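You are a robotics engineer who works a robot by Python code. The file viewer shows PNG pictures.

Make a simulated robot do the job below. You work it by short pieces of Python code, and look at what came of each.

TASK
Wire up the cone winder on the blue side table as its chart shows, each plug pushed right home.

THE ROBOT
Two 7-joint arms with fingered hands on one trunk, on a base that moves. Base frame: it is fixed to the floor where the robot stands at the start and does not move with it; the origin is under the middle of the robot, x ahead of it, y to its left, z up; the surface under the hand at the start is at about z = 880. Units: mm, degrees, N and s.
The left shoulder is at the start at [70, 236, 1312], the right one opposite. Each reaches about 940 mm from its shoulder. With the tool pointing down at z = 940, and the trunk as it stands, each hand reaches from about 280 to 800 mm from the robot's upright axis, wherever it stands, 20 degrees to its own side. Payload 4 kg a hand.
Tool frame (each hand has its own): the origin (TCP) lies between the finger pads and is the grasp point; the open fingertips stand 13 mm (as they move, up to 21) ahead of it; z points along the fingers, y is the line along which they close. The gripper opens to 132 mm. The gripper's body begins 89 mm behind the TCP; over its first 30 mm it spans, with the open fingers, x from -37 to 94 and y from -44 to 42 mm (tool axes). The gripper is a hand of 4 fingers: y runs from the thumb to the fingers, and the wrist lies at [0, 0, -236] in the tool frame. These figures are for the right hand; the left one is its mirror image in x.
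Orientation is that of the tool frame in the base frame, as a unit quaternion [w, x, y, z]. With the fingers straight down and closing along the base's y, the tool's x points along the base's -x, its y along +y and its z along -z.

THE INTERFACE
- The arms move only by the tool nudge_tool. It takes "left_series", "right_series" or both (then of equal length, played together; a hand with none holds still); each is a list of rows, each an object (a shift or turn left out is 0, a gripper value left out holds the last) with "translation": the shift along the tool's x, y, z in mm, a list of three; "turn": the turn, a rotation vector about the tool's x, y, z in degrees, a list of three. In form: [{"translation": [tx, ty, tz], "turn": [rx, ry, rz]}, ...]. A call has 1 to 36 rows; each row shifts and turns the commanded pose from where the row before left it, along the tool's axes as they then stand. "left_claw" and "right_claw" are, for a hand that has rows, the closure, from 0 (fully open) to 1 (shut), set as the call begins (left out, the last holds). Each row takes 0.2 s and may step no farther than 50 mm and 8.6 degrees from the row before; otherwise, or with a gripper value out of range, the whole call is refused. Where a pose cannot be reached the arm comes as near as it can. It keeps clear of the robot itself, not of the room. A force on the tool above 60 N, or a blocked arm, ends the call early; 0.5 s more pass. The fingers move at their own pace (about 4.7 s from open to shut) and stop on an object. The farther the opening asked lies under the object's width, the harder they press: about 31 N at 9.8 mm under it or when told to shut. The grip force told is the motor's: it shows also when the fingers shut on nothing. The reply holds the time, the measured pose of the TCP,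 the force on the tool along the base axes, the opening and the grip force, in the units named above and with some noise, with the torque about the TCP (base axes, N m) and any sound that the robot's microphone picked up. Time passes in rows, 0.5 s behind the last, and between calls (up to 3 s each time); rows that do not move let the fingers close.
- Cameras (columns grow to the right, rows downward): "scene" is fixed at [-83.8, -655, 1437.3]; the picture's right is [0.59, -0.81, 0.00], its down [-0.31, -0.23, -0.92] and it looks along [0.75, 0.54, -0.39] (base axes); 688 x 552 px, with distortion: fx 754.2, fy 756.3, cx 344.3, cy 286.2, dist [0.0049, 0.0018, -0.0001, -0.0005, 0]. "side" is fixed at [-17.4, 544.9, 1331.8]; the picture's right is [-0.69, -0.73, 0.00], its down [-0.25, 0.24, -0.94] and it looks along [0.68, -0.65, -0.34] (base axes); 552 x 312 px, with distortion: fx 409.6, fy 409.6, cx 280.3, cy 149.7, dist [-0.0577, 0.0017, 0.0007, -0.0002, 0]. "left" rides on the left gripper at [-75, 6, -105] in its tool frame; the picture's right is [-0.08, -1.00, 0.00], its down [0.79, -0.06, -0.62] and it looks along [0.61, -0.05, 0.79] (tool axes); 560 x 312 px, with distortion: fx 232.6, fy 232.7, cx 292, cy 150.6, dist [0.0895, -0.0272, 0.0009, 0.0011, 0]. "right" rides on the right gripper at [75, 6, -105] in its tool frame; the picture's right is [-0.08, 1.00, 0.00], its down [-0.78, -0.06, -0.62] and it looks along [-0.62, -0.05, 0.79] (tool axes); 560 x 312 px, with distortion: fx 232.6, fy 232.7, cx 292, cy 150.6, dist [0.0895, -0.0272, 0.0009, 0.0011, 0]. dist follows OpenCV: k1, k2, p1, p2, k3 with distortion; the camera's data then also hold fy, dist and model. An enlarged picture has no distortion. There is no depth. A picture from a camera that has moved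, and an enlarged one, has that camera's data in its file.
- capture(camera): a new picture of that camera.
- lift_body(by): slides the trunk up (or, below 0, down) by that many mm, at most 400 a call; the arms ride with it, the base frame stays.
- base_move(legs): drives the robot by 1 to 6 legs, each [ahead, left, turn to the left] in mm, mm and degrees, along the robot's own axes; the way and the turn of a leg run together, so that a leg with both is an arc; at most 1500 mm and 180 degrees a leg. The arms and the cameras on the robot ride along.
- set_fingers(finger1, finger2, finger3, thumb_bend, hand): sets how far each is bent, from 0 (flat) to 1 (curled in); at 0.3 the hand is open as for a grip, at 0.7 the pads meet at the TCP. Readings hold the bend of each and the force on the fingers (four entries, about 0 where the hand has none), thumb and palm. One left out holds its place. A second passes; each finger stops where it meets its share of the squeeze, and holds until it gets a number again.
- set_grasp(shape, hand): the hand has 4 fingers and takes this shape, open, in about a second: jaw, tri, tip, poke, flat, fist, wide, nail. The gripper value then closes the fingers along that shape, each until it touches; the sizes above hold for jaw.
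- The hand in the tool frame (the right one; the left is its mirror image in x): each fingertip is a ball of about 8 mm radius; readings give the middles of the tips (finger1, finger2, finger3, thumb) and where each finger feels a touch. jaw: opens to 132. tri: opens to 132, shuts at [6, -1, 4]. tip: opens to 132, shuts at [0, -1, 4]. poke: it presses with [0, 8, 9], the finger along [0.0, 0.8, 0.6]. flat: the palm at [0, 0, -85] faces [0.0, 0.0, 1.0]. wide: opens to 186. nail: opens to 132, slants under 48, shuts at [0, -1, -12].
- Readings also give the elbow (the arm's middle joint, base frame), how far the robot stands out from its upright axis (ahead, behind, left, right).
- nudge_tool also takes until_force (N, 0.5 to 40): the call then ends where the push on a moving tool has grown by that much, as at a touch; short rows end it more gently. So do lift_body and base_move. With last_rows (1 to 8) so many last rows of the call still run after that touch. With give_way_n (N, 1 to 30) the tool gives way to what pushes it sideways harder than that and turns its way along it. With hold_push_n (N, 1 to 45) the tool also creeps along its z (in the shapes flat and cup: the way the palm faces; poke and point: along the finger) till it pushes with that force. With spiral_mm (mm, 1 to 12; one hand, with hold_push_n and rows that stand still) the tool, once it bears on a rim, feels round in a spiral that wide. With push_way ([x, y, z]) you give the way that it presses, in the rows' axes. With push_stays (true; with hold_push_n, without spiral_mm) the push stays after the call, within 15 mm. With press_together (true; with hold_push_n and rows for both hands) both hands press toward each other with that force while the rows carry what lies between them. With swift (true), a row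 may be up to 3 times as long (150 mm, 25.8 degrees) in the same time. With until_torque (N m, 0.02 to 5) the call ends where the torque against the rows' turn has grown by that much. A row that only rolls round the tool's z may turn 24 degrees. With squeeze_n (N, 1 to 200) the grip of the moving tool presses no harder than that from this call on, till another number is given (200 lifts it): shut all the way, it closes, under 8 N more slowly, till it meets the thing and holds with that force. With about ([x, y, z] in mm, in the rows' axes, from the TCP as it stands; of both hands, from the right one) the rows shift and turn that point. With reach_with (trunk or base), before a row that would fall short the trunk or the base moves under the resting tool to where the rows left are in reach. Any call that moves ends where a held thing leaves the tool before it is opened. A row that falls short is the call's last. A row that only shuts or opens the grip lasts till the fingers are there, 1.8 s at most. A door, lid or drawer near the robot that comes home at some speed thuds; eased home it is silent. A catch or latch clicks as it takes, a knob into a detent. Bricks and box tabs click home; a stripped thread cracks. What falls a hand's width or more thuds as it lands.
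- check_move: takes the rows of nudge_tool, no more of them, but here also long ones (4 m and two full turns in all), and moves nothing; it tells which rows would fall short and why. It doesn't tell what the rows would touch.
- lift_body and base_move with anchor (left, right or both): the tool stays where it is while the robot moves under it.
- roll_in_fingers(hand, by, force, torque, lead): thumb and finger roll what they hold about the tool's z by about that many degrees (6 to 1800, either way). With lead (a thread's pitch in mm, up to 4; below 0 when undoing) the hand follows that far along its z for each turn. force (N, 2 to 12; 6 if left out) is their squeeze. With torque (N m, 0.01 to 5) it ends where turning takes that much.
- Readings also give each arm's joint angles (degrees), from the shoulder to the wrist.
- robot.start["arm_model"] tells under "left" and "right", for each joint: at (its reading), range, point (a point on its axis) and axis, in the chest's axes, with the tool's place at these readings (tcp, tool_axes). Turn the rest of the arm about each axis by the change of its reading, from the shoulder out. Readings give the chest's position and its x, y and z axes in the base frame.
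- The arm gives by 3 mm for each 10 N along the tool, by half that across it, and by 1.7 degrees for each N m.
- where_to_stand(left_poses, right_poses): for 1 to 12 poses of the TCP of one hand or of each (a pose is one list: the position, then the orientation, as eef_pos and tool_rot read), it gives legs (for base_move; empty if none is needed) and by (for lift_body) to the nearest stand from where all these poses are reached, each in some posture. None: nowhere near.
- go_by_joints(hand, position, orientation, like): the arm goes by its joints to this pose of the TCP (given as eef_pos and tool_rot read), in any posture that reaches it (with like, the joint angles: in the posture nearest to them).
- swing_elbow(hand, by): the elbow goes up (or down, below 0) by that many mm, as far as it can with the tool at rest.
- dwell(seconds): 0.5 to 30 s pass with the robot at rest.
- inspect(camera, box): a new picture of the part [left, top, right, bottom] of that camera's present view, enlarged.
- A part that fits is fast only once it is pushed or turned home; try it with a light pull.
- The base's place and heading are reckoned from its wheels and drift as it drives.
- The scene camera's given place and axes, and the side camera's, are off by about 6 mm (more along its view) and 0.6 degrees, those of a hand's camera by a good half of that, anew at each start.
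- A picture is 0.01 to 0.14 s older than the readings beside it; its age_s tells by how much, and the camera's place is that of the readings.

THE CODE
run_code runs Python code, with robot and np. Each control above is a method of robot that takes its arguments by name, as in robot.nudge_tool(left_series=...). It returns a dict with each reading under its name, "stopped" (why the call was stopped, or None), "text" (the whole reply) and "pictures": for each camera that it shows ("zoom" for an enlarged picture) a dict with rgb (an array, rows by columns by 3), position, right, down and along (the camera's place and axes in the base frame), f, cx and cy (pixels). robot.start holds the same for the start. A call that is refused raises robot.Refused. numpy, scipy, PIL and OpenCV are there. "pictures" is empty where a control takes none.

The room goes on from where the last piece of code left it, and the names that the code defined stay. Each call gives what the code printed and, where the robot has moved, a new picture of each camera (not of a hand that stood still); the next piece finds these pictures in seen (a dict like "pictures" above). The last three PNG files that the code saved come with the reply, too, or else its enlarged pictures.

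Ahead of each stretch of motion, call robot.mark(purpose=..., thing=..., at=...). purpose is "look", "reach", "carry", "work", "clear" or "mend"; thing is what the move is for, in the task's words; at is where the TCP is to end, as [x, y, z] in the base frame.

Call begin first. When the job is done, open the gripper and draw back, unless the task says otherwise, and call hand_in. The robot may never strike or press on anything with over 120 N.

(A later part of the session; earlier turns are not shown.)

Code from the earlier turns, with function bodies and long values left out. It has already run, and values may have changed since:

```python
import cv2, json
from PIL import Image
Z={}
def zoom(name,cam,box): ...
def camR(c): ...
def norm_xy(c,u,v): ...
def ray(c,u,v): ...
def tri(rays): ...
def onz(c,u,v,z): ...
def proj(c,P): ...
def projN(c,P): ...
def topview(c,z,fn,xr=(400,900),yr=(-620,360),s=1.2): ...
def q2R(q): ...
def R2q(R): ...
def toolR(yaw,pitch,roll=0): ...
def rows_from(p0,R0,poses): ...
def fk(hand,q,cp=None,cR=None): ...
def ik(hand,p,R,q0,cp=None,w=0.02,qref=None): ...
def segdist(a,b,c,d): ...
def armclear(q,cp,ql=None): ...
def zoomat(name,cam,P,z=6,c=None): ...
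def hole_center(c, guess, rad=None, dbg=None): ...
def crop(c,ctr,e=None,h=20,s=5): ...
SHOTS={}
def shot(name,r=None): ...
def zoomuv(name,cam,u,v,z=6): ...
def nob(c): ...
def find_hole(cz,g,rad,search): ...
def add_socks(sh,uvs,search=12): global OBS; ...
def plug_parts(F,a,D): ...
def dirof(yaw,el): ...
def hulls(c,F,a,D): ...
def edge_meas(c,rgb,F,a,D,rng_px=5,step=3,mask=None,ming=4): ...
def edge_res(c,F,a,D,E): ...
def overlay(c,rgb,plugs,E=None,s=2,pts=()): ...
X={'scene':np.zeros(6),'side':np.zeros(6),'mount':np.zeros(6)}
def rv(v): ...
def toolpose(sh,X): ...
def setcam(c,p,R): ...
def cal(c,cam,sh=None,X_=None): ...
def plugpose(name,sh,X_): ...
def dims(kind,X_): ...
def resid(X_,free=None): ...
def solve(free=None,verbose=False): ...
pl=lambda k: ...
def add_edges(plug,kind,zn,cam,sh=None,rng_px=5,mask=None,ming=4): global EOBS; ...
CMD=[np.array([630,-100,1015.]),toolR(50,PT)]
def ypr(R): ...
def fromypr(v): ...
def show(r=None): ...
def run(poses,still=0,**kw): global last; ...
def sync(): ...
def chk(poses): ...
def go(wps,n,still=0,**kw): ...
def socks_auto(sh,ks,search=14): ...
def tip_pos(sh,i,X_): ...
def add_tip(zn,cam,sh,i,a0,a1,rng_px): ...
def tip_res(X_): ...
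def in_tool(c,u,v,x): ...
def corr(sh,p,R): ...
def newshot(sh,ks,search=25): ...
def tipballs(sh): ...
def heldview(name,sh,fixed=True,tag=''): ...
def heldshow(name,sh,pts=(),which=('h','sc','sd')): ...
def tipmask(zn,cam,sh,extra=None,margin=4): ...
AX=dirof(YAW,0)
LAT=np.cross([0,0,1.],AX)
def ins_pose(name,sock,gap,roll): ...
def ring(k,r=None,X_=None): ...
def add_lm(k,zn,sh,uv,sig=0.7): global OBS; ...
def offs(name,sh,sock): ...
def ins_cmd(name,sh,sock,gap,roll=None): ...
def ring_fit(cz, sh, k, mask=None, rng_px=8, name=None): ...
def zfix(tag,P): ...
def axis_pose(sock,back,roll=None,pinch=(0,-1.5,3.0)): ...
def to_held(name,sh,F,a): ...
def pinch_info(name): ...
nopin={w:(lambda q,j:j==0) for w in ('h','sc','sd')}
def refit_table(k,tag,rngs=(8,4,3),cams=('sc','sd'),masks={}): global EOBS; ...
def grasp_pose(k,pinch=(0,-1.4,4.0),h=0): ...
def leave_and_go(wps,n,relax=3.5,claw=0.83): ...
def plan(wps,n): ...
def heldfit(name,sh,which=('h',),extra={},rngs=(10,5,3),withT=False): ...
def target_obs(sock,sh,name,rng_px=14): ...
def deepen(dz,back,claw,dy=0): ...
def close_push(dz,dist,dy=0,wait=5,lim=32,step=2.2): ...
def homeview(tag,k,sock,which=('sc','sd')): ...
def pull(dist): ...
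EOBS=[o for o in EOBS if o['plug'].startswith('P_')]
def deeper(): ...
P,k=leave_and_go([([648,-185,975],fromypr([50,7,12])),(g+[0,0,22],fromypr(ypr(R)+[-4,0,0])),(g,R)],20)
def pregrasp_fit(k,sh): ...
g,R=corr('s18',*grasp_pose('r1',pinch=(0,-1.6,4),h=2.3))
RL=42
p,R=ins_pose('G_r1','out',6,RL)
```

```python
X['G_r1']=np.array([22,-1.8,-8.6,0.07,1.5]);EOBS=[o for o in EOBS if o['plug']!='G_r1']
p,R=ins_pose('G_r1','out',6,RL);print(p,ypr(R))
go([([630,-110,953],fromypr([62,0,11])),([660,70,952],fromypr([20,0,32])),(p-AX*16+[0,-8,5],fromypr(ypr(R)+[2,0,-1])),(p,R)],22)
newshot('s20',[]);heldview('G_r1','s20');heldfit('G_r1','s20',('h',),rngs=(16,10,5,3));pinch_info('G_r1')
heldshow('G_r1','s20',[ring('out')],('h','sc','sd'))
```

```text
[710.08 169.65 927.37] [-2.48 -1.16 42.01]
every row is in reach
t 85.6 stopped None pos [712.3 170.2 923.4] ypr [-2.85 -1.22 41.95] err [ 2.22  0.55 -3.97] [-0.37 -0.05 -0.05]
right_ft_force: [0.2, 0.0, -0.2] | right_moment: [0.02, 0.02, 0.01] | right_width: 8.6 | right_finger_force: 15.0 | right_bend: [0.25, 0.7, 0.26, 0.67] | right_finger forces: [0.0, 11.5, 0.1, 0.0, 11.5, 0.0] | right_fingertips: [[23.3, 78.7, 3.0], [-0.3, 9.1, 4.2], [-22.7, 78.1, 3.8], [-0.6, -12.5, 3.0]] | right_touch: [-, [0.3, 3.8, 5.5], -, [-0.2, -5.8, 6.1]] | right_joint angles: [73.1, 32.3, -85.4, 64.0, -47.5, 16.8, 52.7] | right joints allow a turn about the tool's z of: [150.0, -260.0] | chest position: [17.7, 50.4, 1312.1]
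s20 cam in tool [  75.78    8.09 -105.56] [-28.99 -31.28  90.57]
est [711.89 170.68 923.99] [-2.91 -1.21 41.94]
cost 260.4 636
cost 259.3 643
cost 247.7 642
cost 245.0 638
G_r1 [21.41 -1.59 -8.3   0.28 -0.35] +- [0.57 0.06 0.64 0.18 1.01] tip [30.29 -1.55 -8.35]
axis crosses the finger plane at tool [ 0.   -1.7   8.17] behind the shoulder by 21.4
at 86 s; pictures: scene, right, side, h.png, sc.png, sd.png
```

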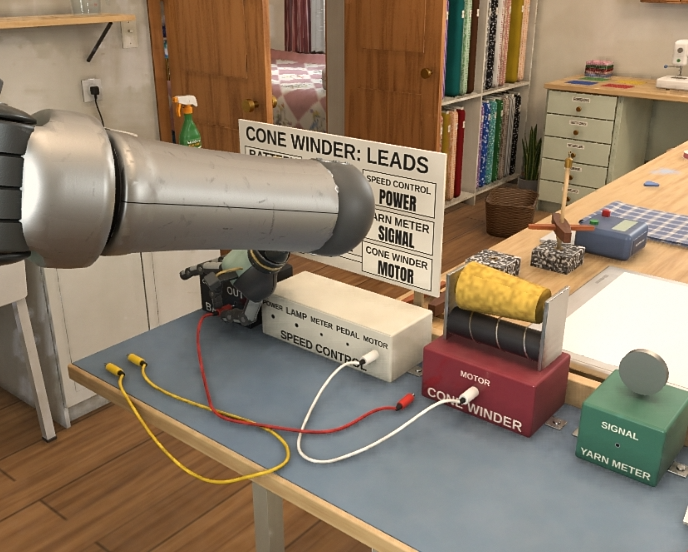

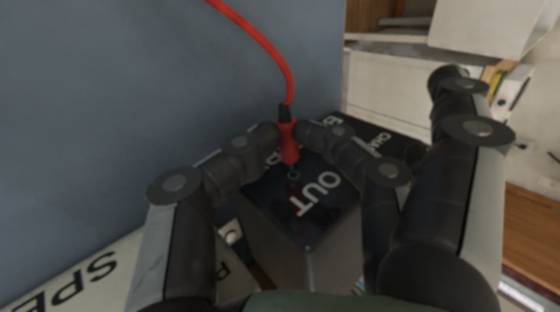

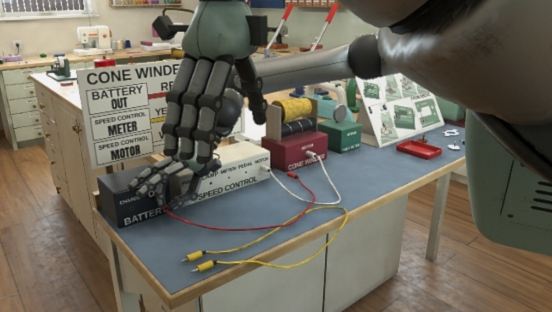

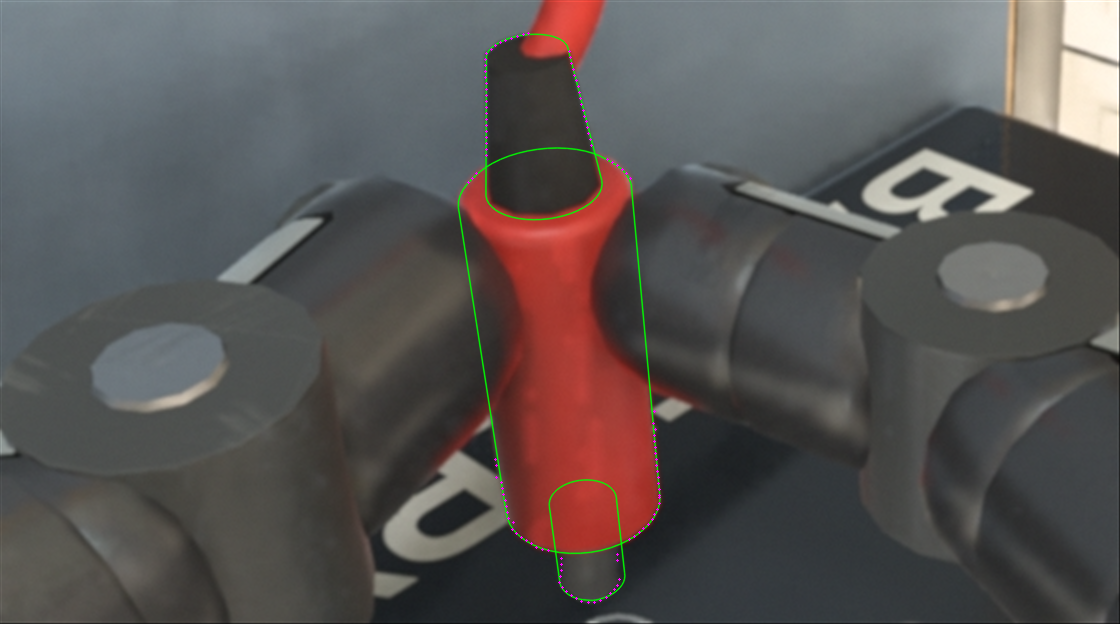

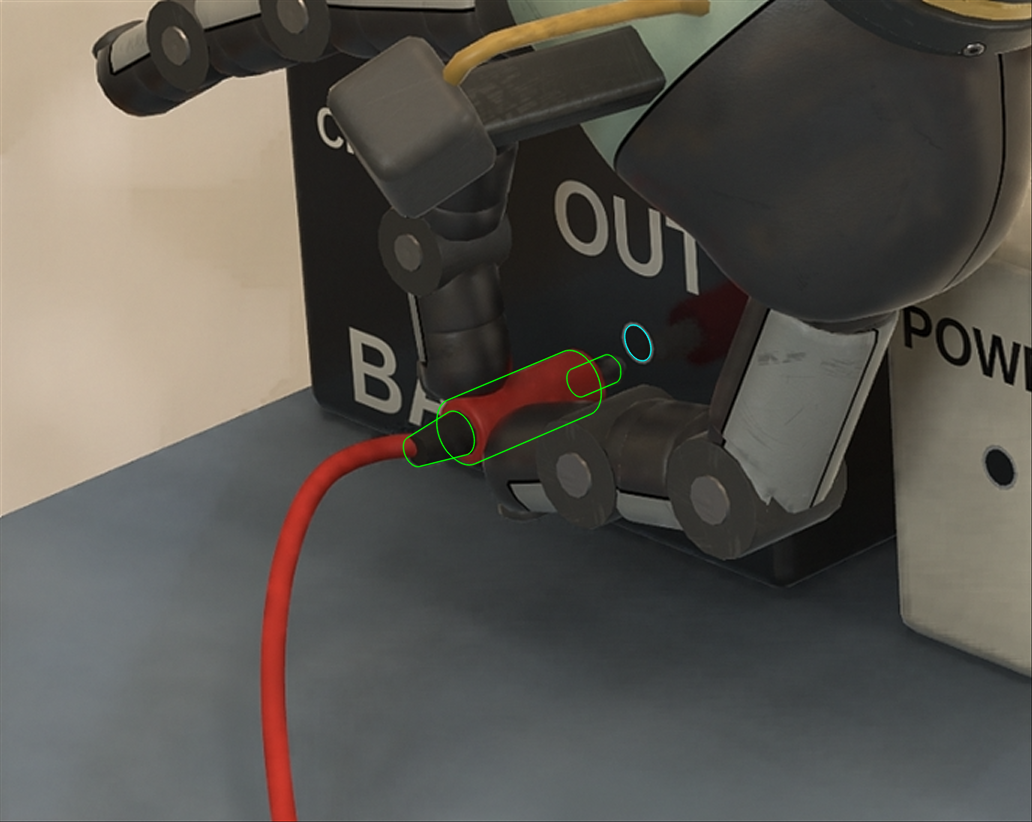

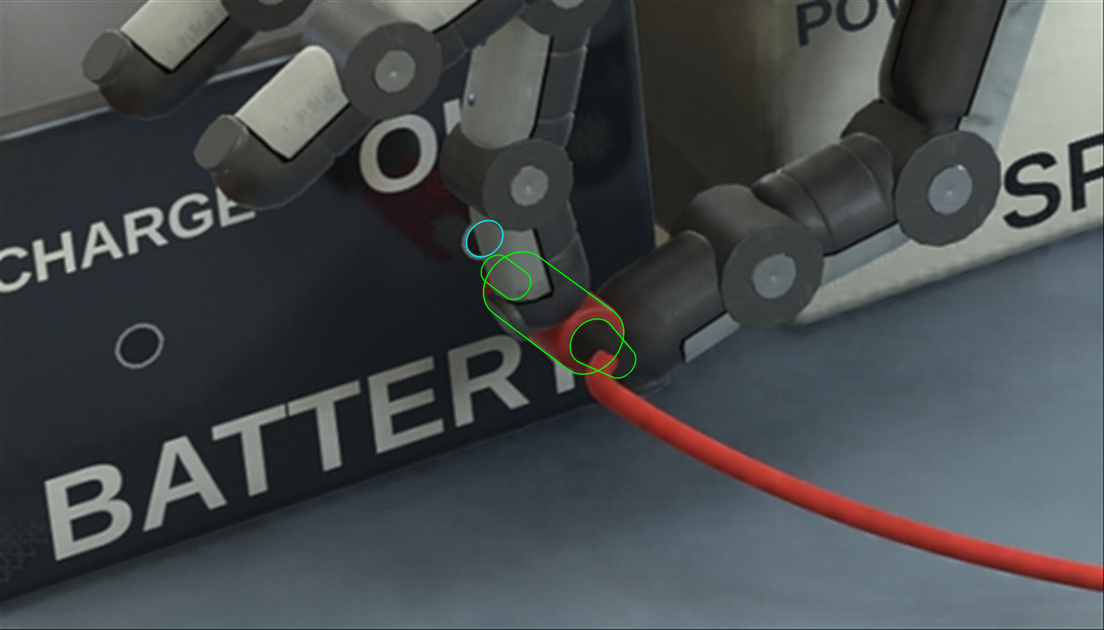

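```python
target_obs('out','s20','G_r1',rng_px=22)
heldfit('G_r1','s20',('h','k','sc','sd'),{'sd':lambda q,j:j!=1 or q[1]<165,'sc':lambda q,j:j==0},rngs=(8,4,3),withT=True);offs('G_r1','s20','out')
heldshow('G_r1','s20',[ring('out')],('k','sd','sc'))
```

```text
ring shift [-1.29 -7.77] dr -0.7863908790747898 n 48
T_s20 [ 0.56 -0.33  0.44 -0.   -0.01 -0.01] +- [0.36 0.22 0.3  0.1  0.1  0.1 ]
cost 240.3 525
cost 275.7 786
cost 266.0 791
cost 263.2 785
G_r1 [21.81 -1.63 -8.71  0.34  0.46] +- [0.2  0.03 0.23 0.09 0.31] tip [30.68 -1.58 -8.64]
tip (along,left,up) [-3.81  0.94 -3.06] shoulder [-12.69   0.87  -2.96] ang [ 0.46 -0.61]
at 86 s; pictures: k.png, sd.png, sc.png
```

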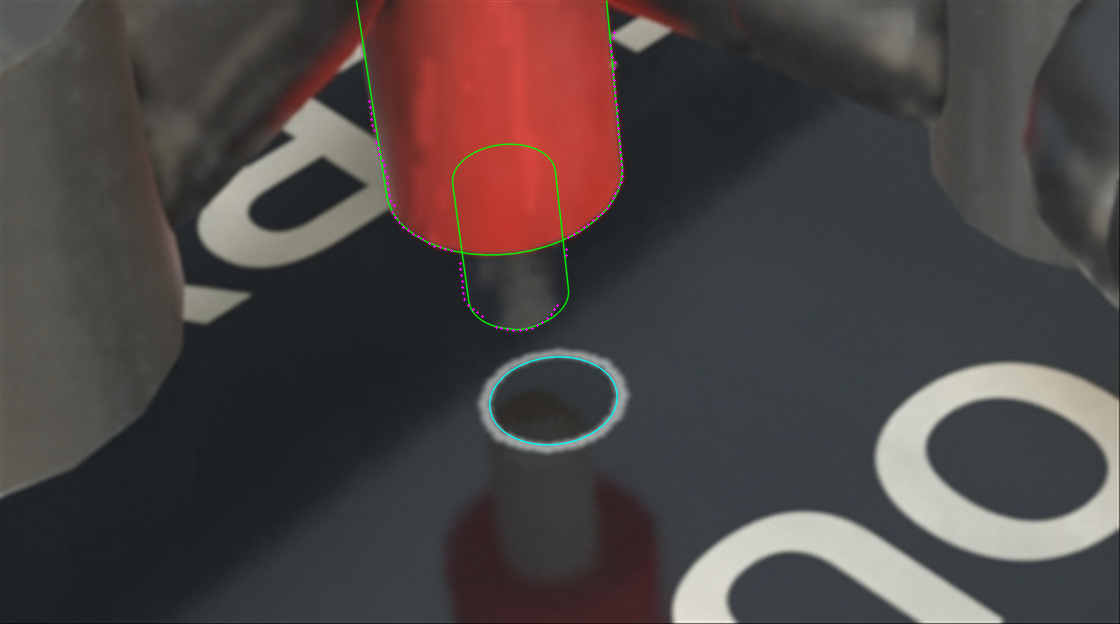

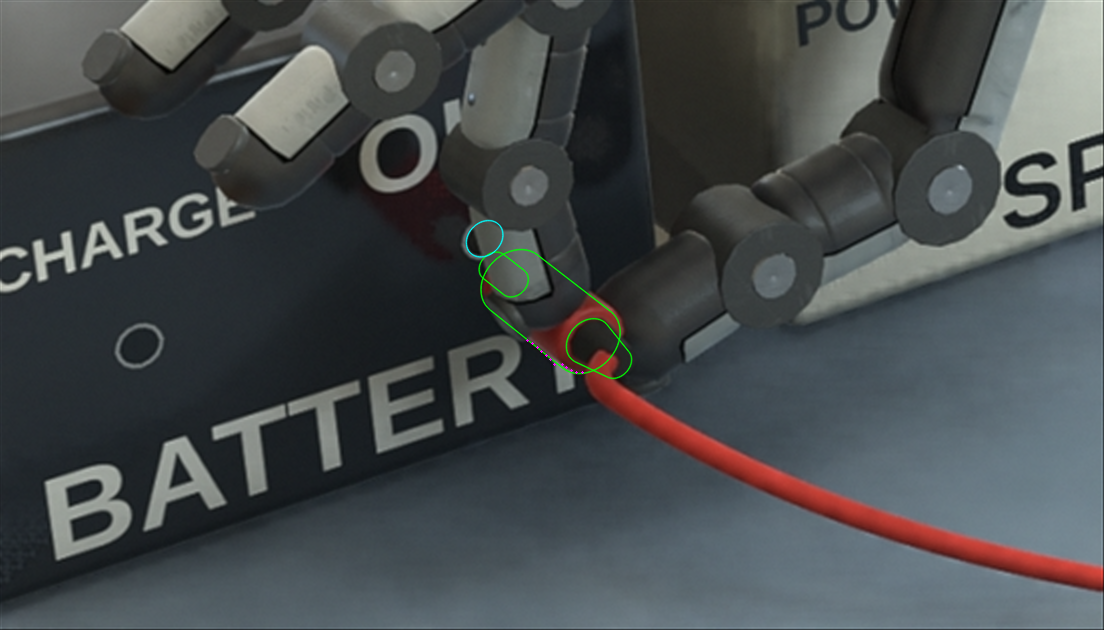

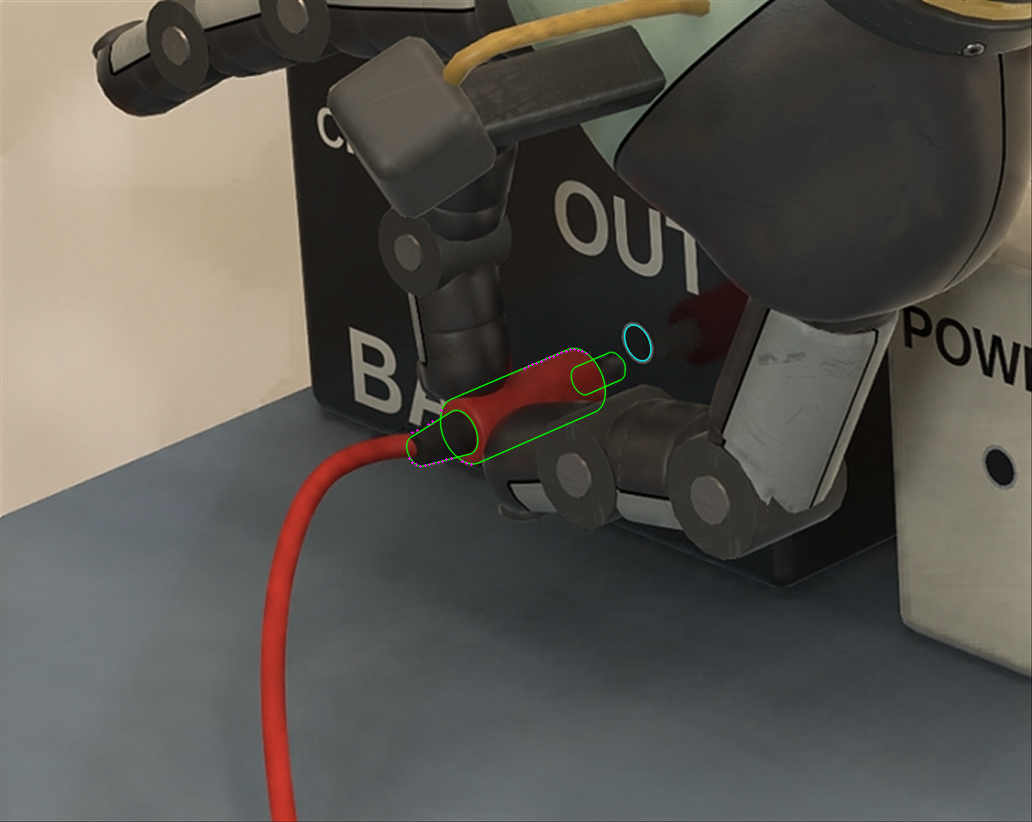

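```python
robot.mark(purpose='work',thing='red plug into BATTERY OUT',at=[float(v) for v in axis_pose('out',20)[0]])
p,R=ins_cmd('G_r1','s20','out',2.2)
run(plan([(p,R)],3))
def recheck(name,sh,sock,ks=(),rng_px=18):
    global EOBS
    newshot(sh,list(ks));target_obs(sock,sh,name,rng_px=rng_px);offs(name,sh,sock);heldshow(name,sh,[ring(sock)],('k',))
recheck('G_r1','s21','out')
```

```text
t 86.5 stopped None pos [712.6 169.7 928.7] ypr [-3.24 -0.51 41.97] err [ 1.08  0.84 -1.4 ] [-0.3   0.04 -0.09]
right_ft_force: [-0.3, 0.0, 0.4] | right_moment: [0.0, 0.01, -0.01] | right_width: 8.6 | right_finger_force: 15.6 | right_bend: [0.25, 0.7, 0.26, 0.67] | right_finger forces: [0.0, 11.4, 0.0, 0.1, 11.5, 0.1] | right_fingertips: [[23.3, 78.7, 3.0], [-0.3, 9.1, 4.2], [-22.7, 78.1, 3.8], [-0.6, -12.5, 3.0]] | right_touch: [-, [-0.1, 3.7, 7.1], -, [-0.6, -5.7, 5.7]] | right_joint angles: [73.1, 33.1, -85.0, 65.5, -47.3, 15.5, 53.2] | right joints allow a turn about the tool's z of: [150.0, -260.0] | chest position: [17.6, 50.4, 1312.1]
s21 cam in tool [  75.17    6.26 -104.18] [-28.78 -31.48  90.55]
est [712.41 169.91 928.31] [-3.32 -0.53 41.84]
ring shift [  7.65 -13.25] dr -0.4841765988921731 n 31
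T_s21 [ 0.84 -1.3   0.09 -0.01 -0.01 -0.03] +- [0.35 0.22 0.3  0.1  0.1  0.1 ]
cost 250.4 533
tip (along,left,up) [-2.81 -1.01  1.31] shoulder [-11.68  -1.01   1.3 ] ang [0.02 0.05]
at 87 s; pictures: scene, right, side, k.png
```

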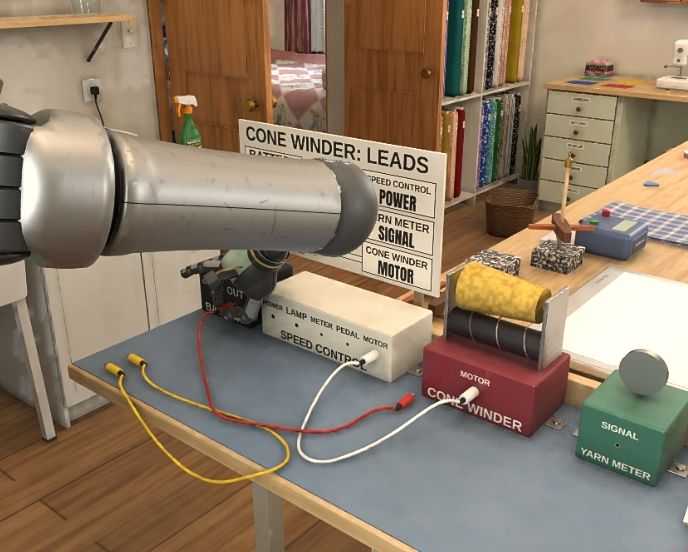

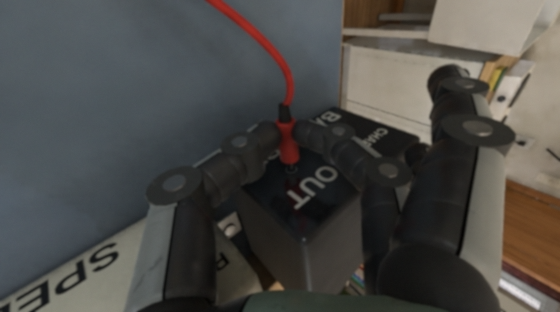

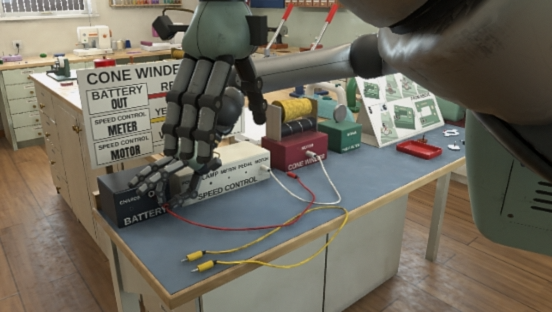

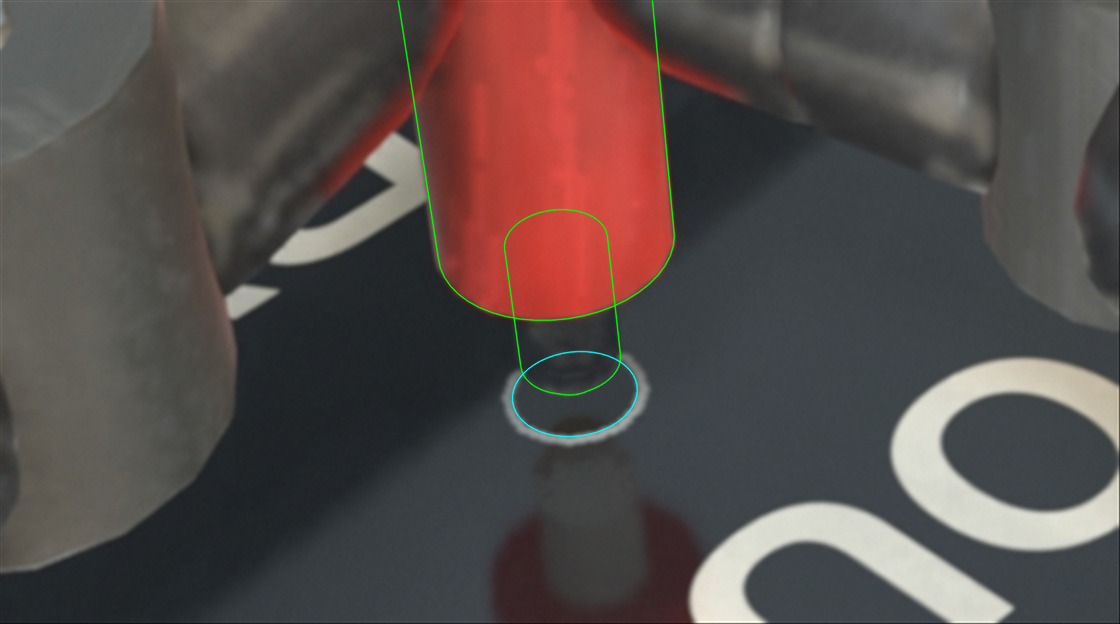

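```python
heldview('G_r1','s21')
heldfit('G_r1','s21',('h','sc','sd'),{'sd':lambda q,j:j!=1 or q[1]<165,'sc':lambda q,j:j==0},rngs=(12,6,3),withT=True);offs('G_r1','s21','out');print(X['T_s21'],toolpose('s21',X)[0]-CMD[0],toolpose('s20',X)[0]-SHOTS['s20']['cmd'][0])
heldshow('G_r1','s21',[ring('out')],('sd','sc'))
```

```text
cost 307.3 955
cost 290.5 958
cost 290.5 959
G_r1 [21.87 -1.67 -8.78  0.26  0.57] +- [0.11 0.03 0.13 0.07 0.21] tip [30.75 -1.63 -8.69]
tip (along,left,up) [-2.35 -0.74  0.83] shoulder [-11.22  -0.72   0.81] ang [-0.11  0.11]
[ 1.24 -1.05 -0.33 -0.01 -0.04 -0.03] [ 2.13 -0.   -2.11] [ 2.4   0.71 -2.99]
at 87 s; pictures: sd.png, sc.png
```

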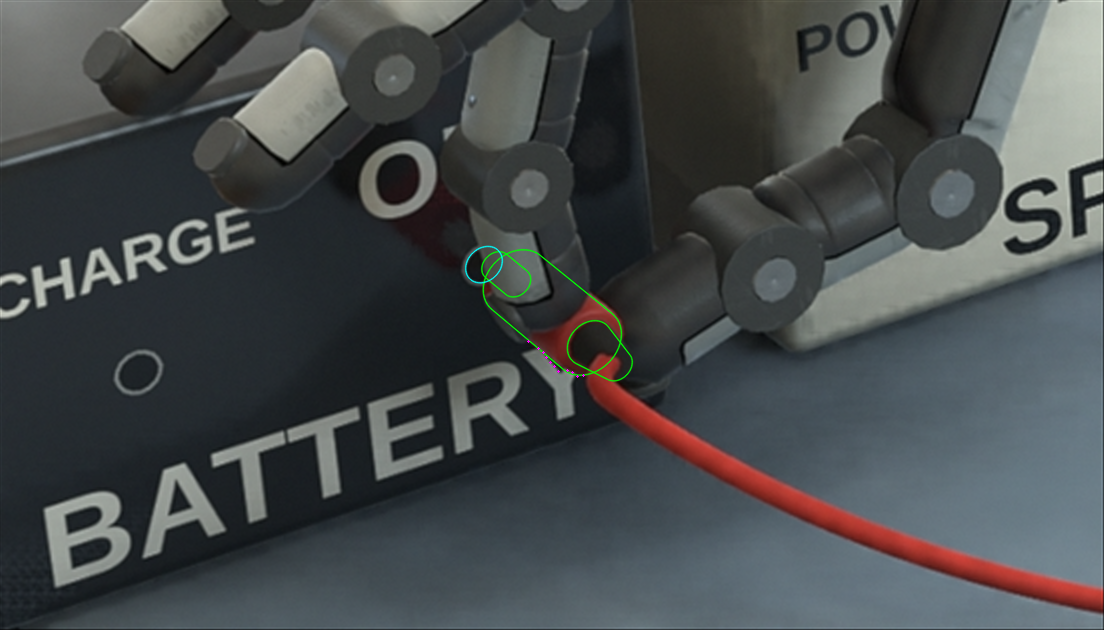

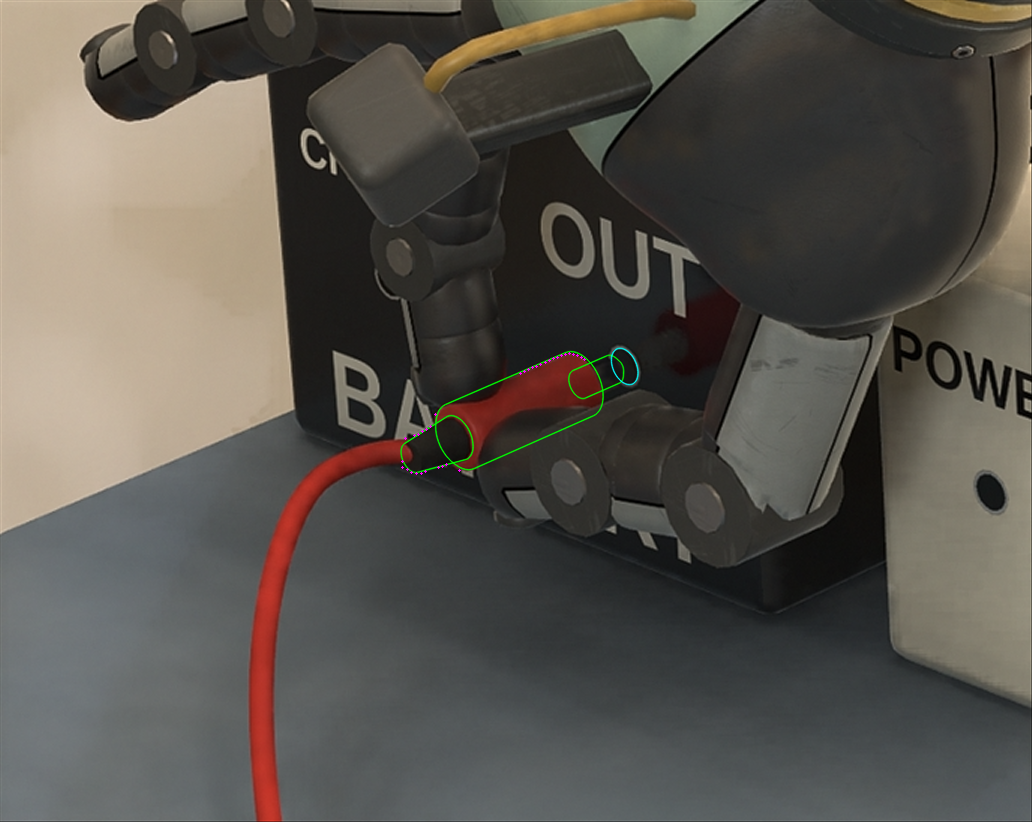

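```python
P=[ins_cmd('G_r1','s21','out',g) for g in [1.6,0.5,-0.8,-2.2,-3.8,-5.2,-6.4,-7.2]]
run(P,still=2,until_force=7)
newshot('s22',[]);X['G_r1b']=X['G_r1'].copy();heldview('G_r1b','s22')
heldfit('G_r1b','s22',('h','sc'),nopin,rngs=(12,6,3),withT=True);offs('G_r1b','s22','out');pinch_info('G_r1b')
heldshow('G_r1b','s22',[ring('out')],('h','sd','sc'))
```

```text
t 88.7 stopped None pos [719.3 170.9 926.6] ypr [-3.23 -0.86 41.81] err [-1.82  1.96 -2.71] [-0.4  -0.21 -0.42]
right_ft_force: [-7.0, -0.8, -0.3] | right_mean force: [-6.67, -0.72, -0.34] | right_moment: [0.01, 0.03, -0.01] | right_width: 8.6 | right_finger_force: 15.1 | right_bend: [0.25, 0.7, 0.26, 0.67] | right_finger forces: [0.0, 11.6, 0.0, 0.1, 12.4, 0.1] | right_fingertips: [[23.3, 78.7, 3.0], [-0.3, 9.1, 4.2], [-22.7, 78.1, 3.8], [-0.6, -12.5, 3.0]] | right_touch: [-, [-0.1, 4.0, 6.7], -, [-0.5, -5.2, 5.3]] | right_joint angles: [73.8, 31.2, -85.6, 61.5, -48.0, 17.6, 51.9] | right joints allow a turn about the tool's z of: [160.0, -260.0] | chest position: [17.2, 50.7, 1311.3]
s22 cam in tool [  73.71    6.82 -105.39] [-28.76 -31.13  90.53]
est [719.61 171.04 926.74] [-3.18 -0.92 41.77]
cost 293.2 677
cost 261.1 673
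cost 261.1 672
G_r1b [20.4  -2.28 -7.33 -1.51  0.14] +- [0.38 0.11 0.42 0.22 0.86] tip [29.27 -2.52 -7.31]
tip (along,left,up) [ 2.51 -0.11 -0.02] shoulder [-6.36  0.04  0.26] ang [-0.96 -1.81]
axis crosses the finger plane at tool [ 0.   -1.75  7.38] behind the shoulder by 20.4
at 89 s; pictures: scene, right, side, h.png, sd.png, sc.png
```

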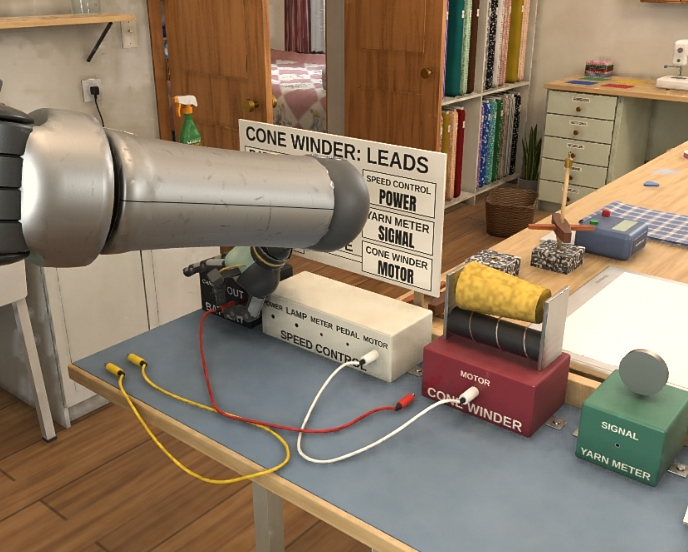

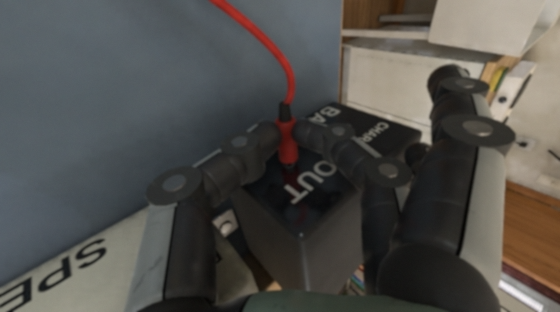

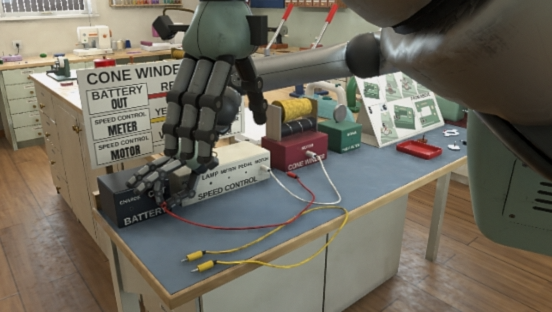

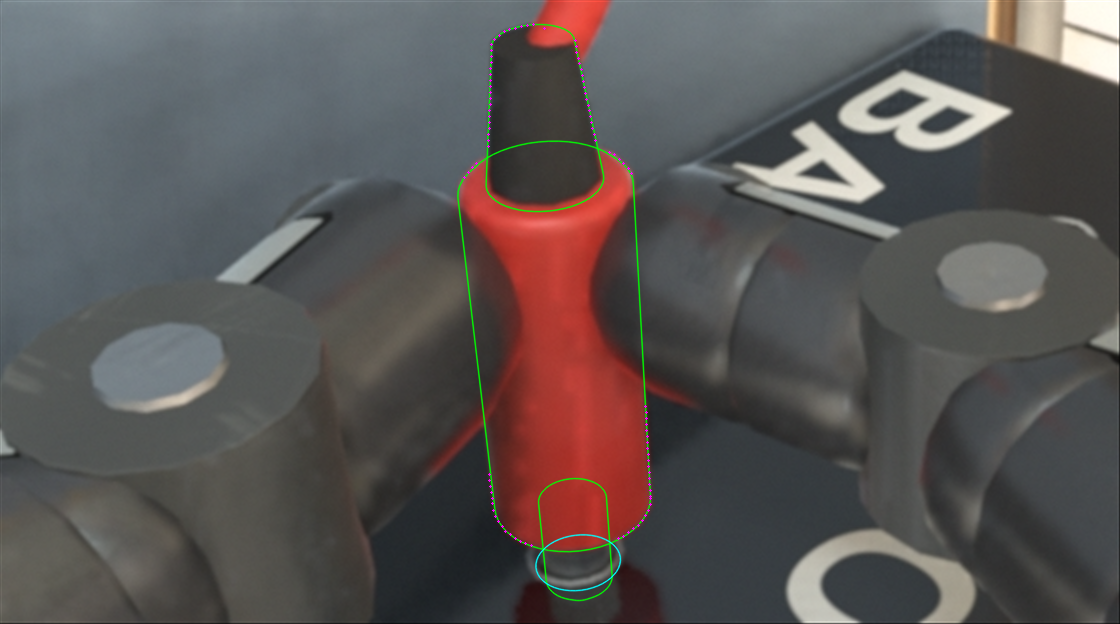

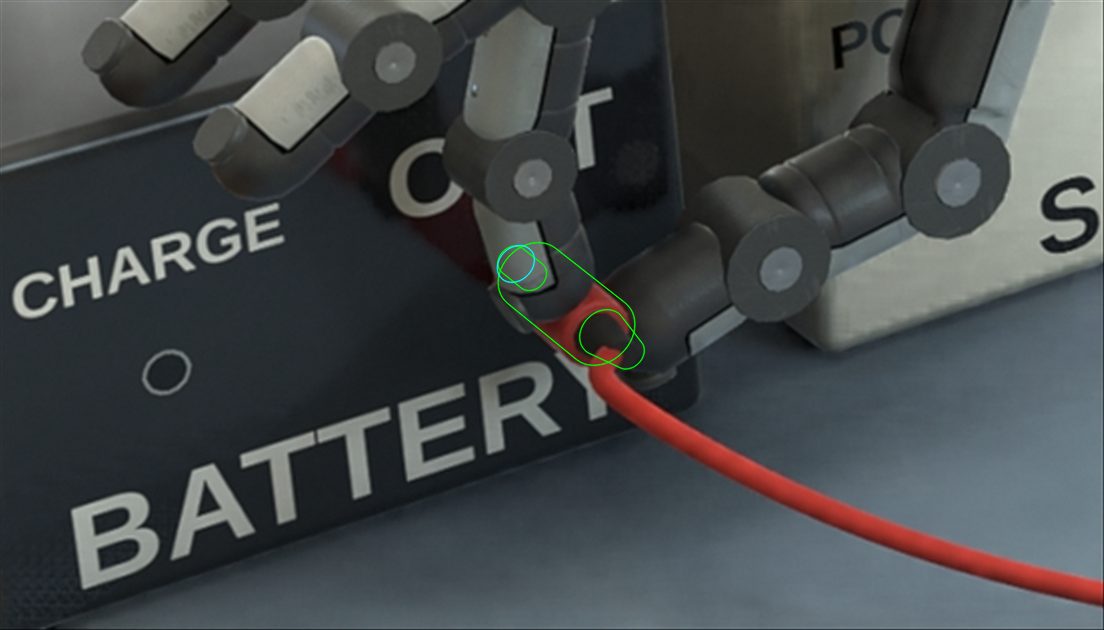

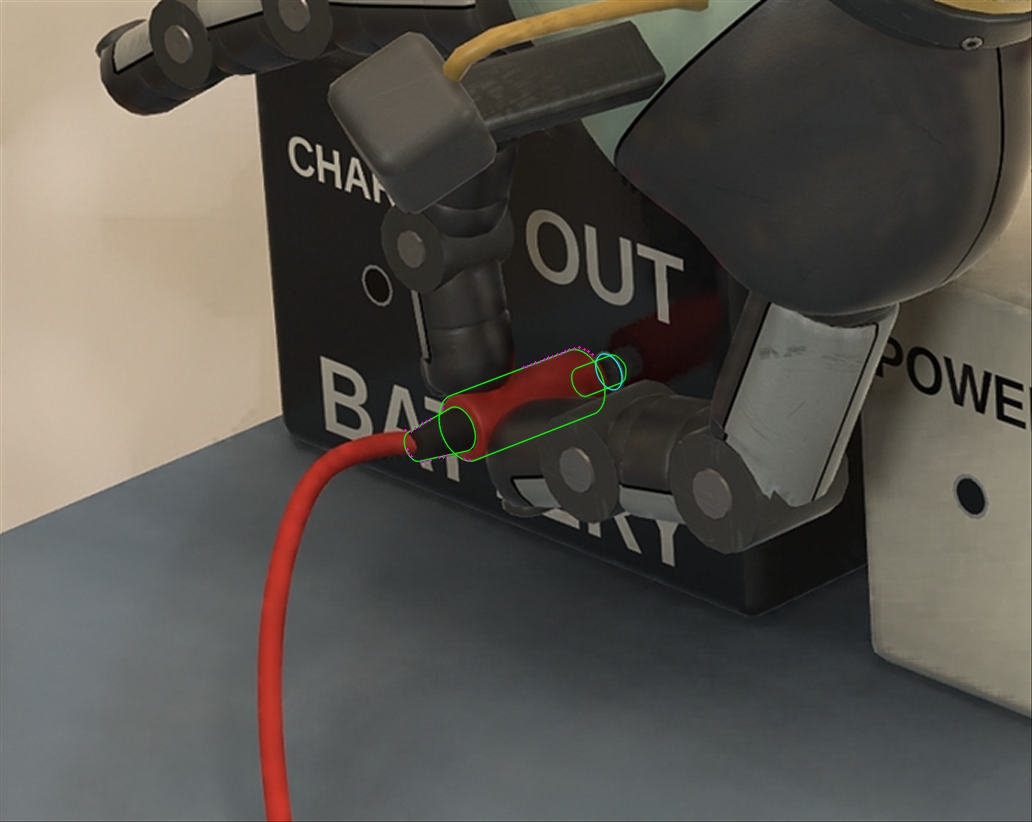

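```python
c0=CMD[0].copy()
run([(c0-LAT*0.4,CMD[1])]*2+[(c0+AX*s-LAT*(0.5+0.12*s),CMD[1]) for s in [0.7,1.8,2.9,4]],still=2,right_claw=1.0,squeeze_n=24)
def look_in(name,new,sh,sock,which=('h','sc'),showw=('h','sc')):
    newshot(sh,[]);X[new]=X[name].copy();heldview(new,sh)
    heldfit(new,sh,which,nopin,rngs=(14,8,3),withT=True);offs(new,sh,sock);pinch_info(new)
    heldshow(new,sh,[ring(sock)],showw)
look_in('G_r1b','G_r1c','s23','out')
```

```text
t 90.4 stopped None pos [720.3 169.9 926.3] ypr [-2.78 -1.06 41.81] err [-4.75  2.18 -3.01] [ 0.04 -0.41 -0.42]
right_ft_force: [-9.1, 0.7, 0.8] | right_mean force: [-9.59, 0.07, 0.77] | right_moment: [0.01, 0.06, 0.01] | right_width: 8.2 | right_finger_force: 15.0 | right_bend: [0.2, 0.7, 0.19, 0.67] | right_finger forces: [0.1, 12.3, 0.0, 0.0, 12.0, 0.0] | right_fingertips: [[23.3, 84.7, 0.6], [-0.3, 9.1, 4.2], [-23.7, 84.8, 0.2], [0.3, -11.7, 3.2]] | right_touch: [-, [-0.2, 3.8, 5.5], -, [0.3, -6.2, 6.2]] | right_joint angles: [73.9, 30.8, -85.9, 60.5, -48.1, 18.4, 51.4] | right joints allow a turn about the tool's z of: [160.0, -260.0] | chest position: [17.5, 49.4, 1311.3]
s23 cam in tool [  75.1     6.72 -104.03] [-28.93 -31.3   90.55]
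est [720.14 170.35 926.05] [-2.83 -1.06 41.77]
cost 282.9 679
cost 263.1 673
cost 260.7 671
G_r1c [20.31 -1.71 -7.54  0.04  1.81] +- [0.44 0.06 0.46 0.16 1.06] tip [29.19 -1.71 -7.26]
tip (along,left,up) [ 2.62  0.3  -0.18] shoulder [-6.25  0.39 -0.22] ang [-0.58  0.32]
axis crosses the finger plane at tool [ 0.   -1.72  8.18] behind the shoulder by 20.3
at 90 s; pictures: scene, side, h.png, sc.png
```

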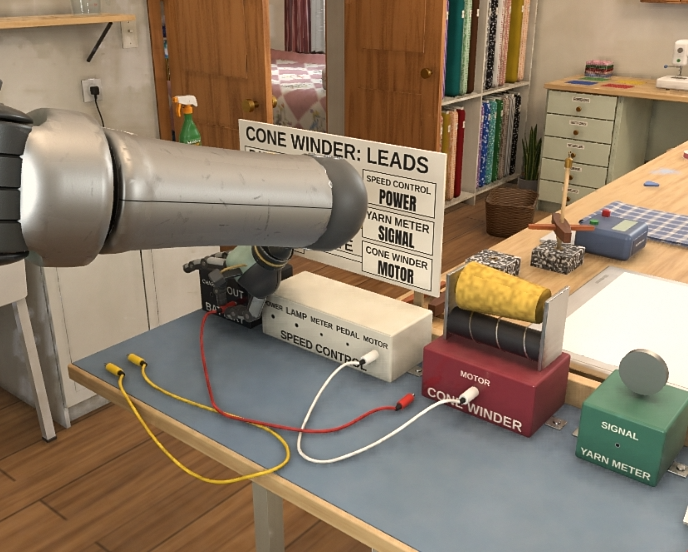

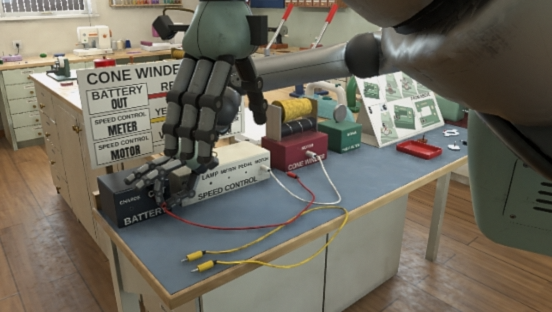

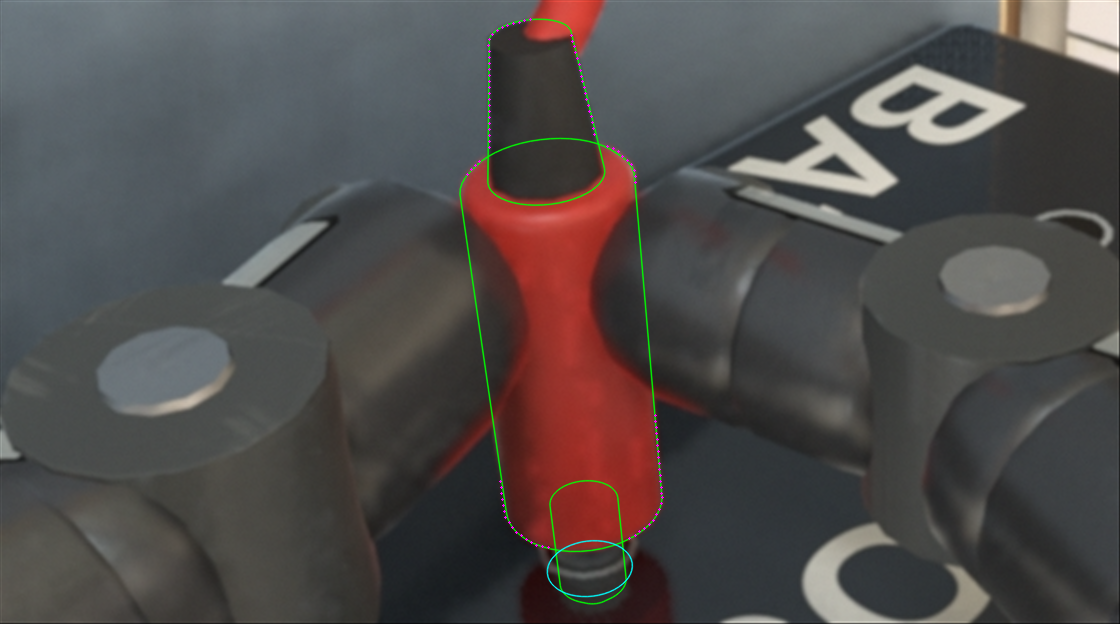

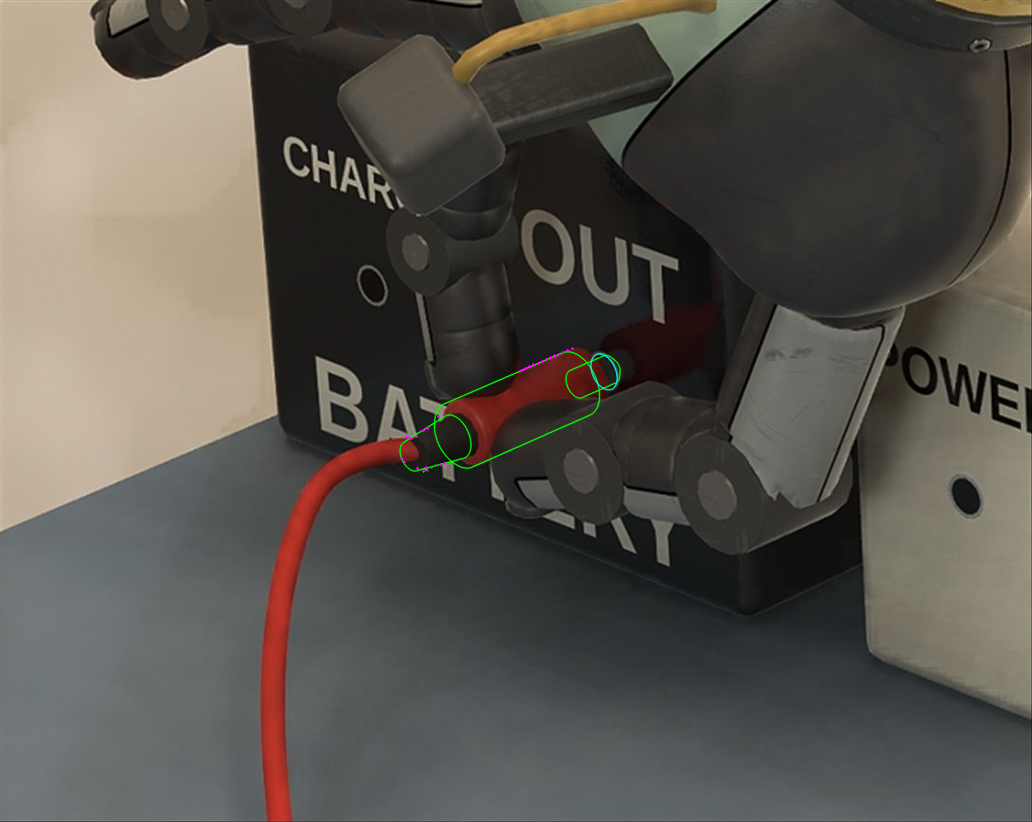

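```python
def add_ring(sock,sh,name,rng_px=14):
    add_lm(sock,sh+'_h',sh,ring_fit(Z[sh+'_h'],sh,sock,rng_px=rng_px,name=name),sig=1.0)
def fixed_out(k,sock,tag,guess,cams=('sc',),masks={}):
    # how far the shoulder stands out, from the fixed cameras alone
    zfix(tag,X['L_'+sock]-AX*20);ims=[]
    c=cal(Z[tag+'_sc'],'scene');uv=projN(c,X['L_'+sock]-AX*20);x0,y0=int(uv[0])-130,int(uv[1])-90
    for g in guess:
        im=overlay(c,(255*(Z[tag+'_sc']['rgb']/255.)**0.7).astype(np.uint8),[(X['L_'+sock]-AX*g,AX,dims(k[0],X))],s=2.5)
        im=np.ascontiguousarray(im[int(y0*2.5):int(y0*2.5)+450,int(x0*2.5):int(x0*2.5)+650]);cv2.putText(im,str(g),(5,25),0,0.9,(255,255,0),2);ims.append(im)
    Image.fromarray(np.hstack(ims)).save(tag+'_out.png')
fixed_out('r1','out','o23',[4,5.5])
c0=CMD[0].copy()
run([(c0+s*(-AX*5+LAT*1.2+[0,0,-0.4]),CMD[1]) for s in [0.3,0.75,1]],still=2)
fixed_out('r1','out','o24',[4,5.5])
newshot('s24',[]);X['G_r1d']=X['G_r1c'].copy();heldview('G_r1d','s24',fixed=False);heldshow('G_r1d','s24',[],('h',))
```

```text
t 91.5 stopped None pos [719.9 170.4 926.2] ypr [-3.12 -0.83 41.96] err [-0.23  1.18 -2.71] [-0.3  -0.17 -0.27]
right_ft_force: [-4.2, -0.6, -0.5] | right_mean force: [-4.83, -0.48, 0.4] | right_moment: [0.0, 0.0, 0.05] | right_width: 8.2 | right_finger_force: 14.6 | right_bend: [0.2, 0.7, 0.19, 0.67] | right_finger forces: [0.0, 12.0, 0.0, 0.0, 12.2, 0.0] | right_fingertips: [[23.3, 84.7, 0.6], [-0.3, 9.1, 4.2], [-23.7, 84.8, 0.2], [0.3, -11.7, 3.2]] | right_touch: [-, [-0.4, 3.6, 5.9], -, [-0.1, -6.0, 6.3]] | right_joint angles: [73.7, 31.2, -85.6, 61.5, -47.9, 17.5, 51.8] | right joints allow a turn about the tool's z of: [210.0, -260.0] | chest position: [16.8, 49.3, 1311.5]
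s24 cam in tool [  74.84    6.4  -105.09] [-28.79 -31.44  90.53]
est [719.82 170.42 926.13] [-3.18 -0.84 41.84]
at 92 s; pictures: scene, side, o23_out.png, o24_out.png, h.png
```

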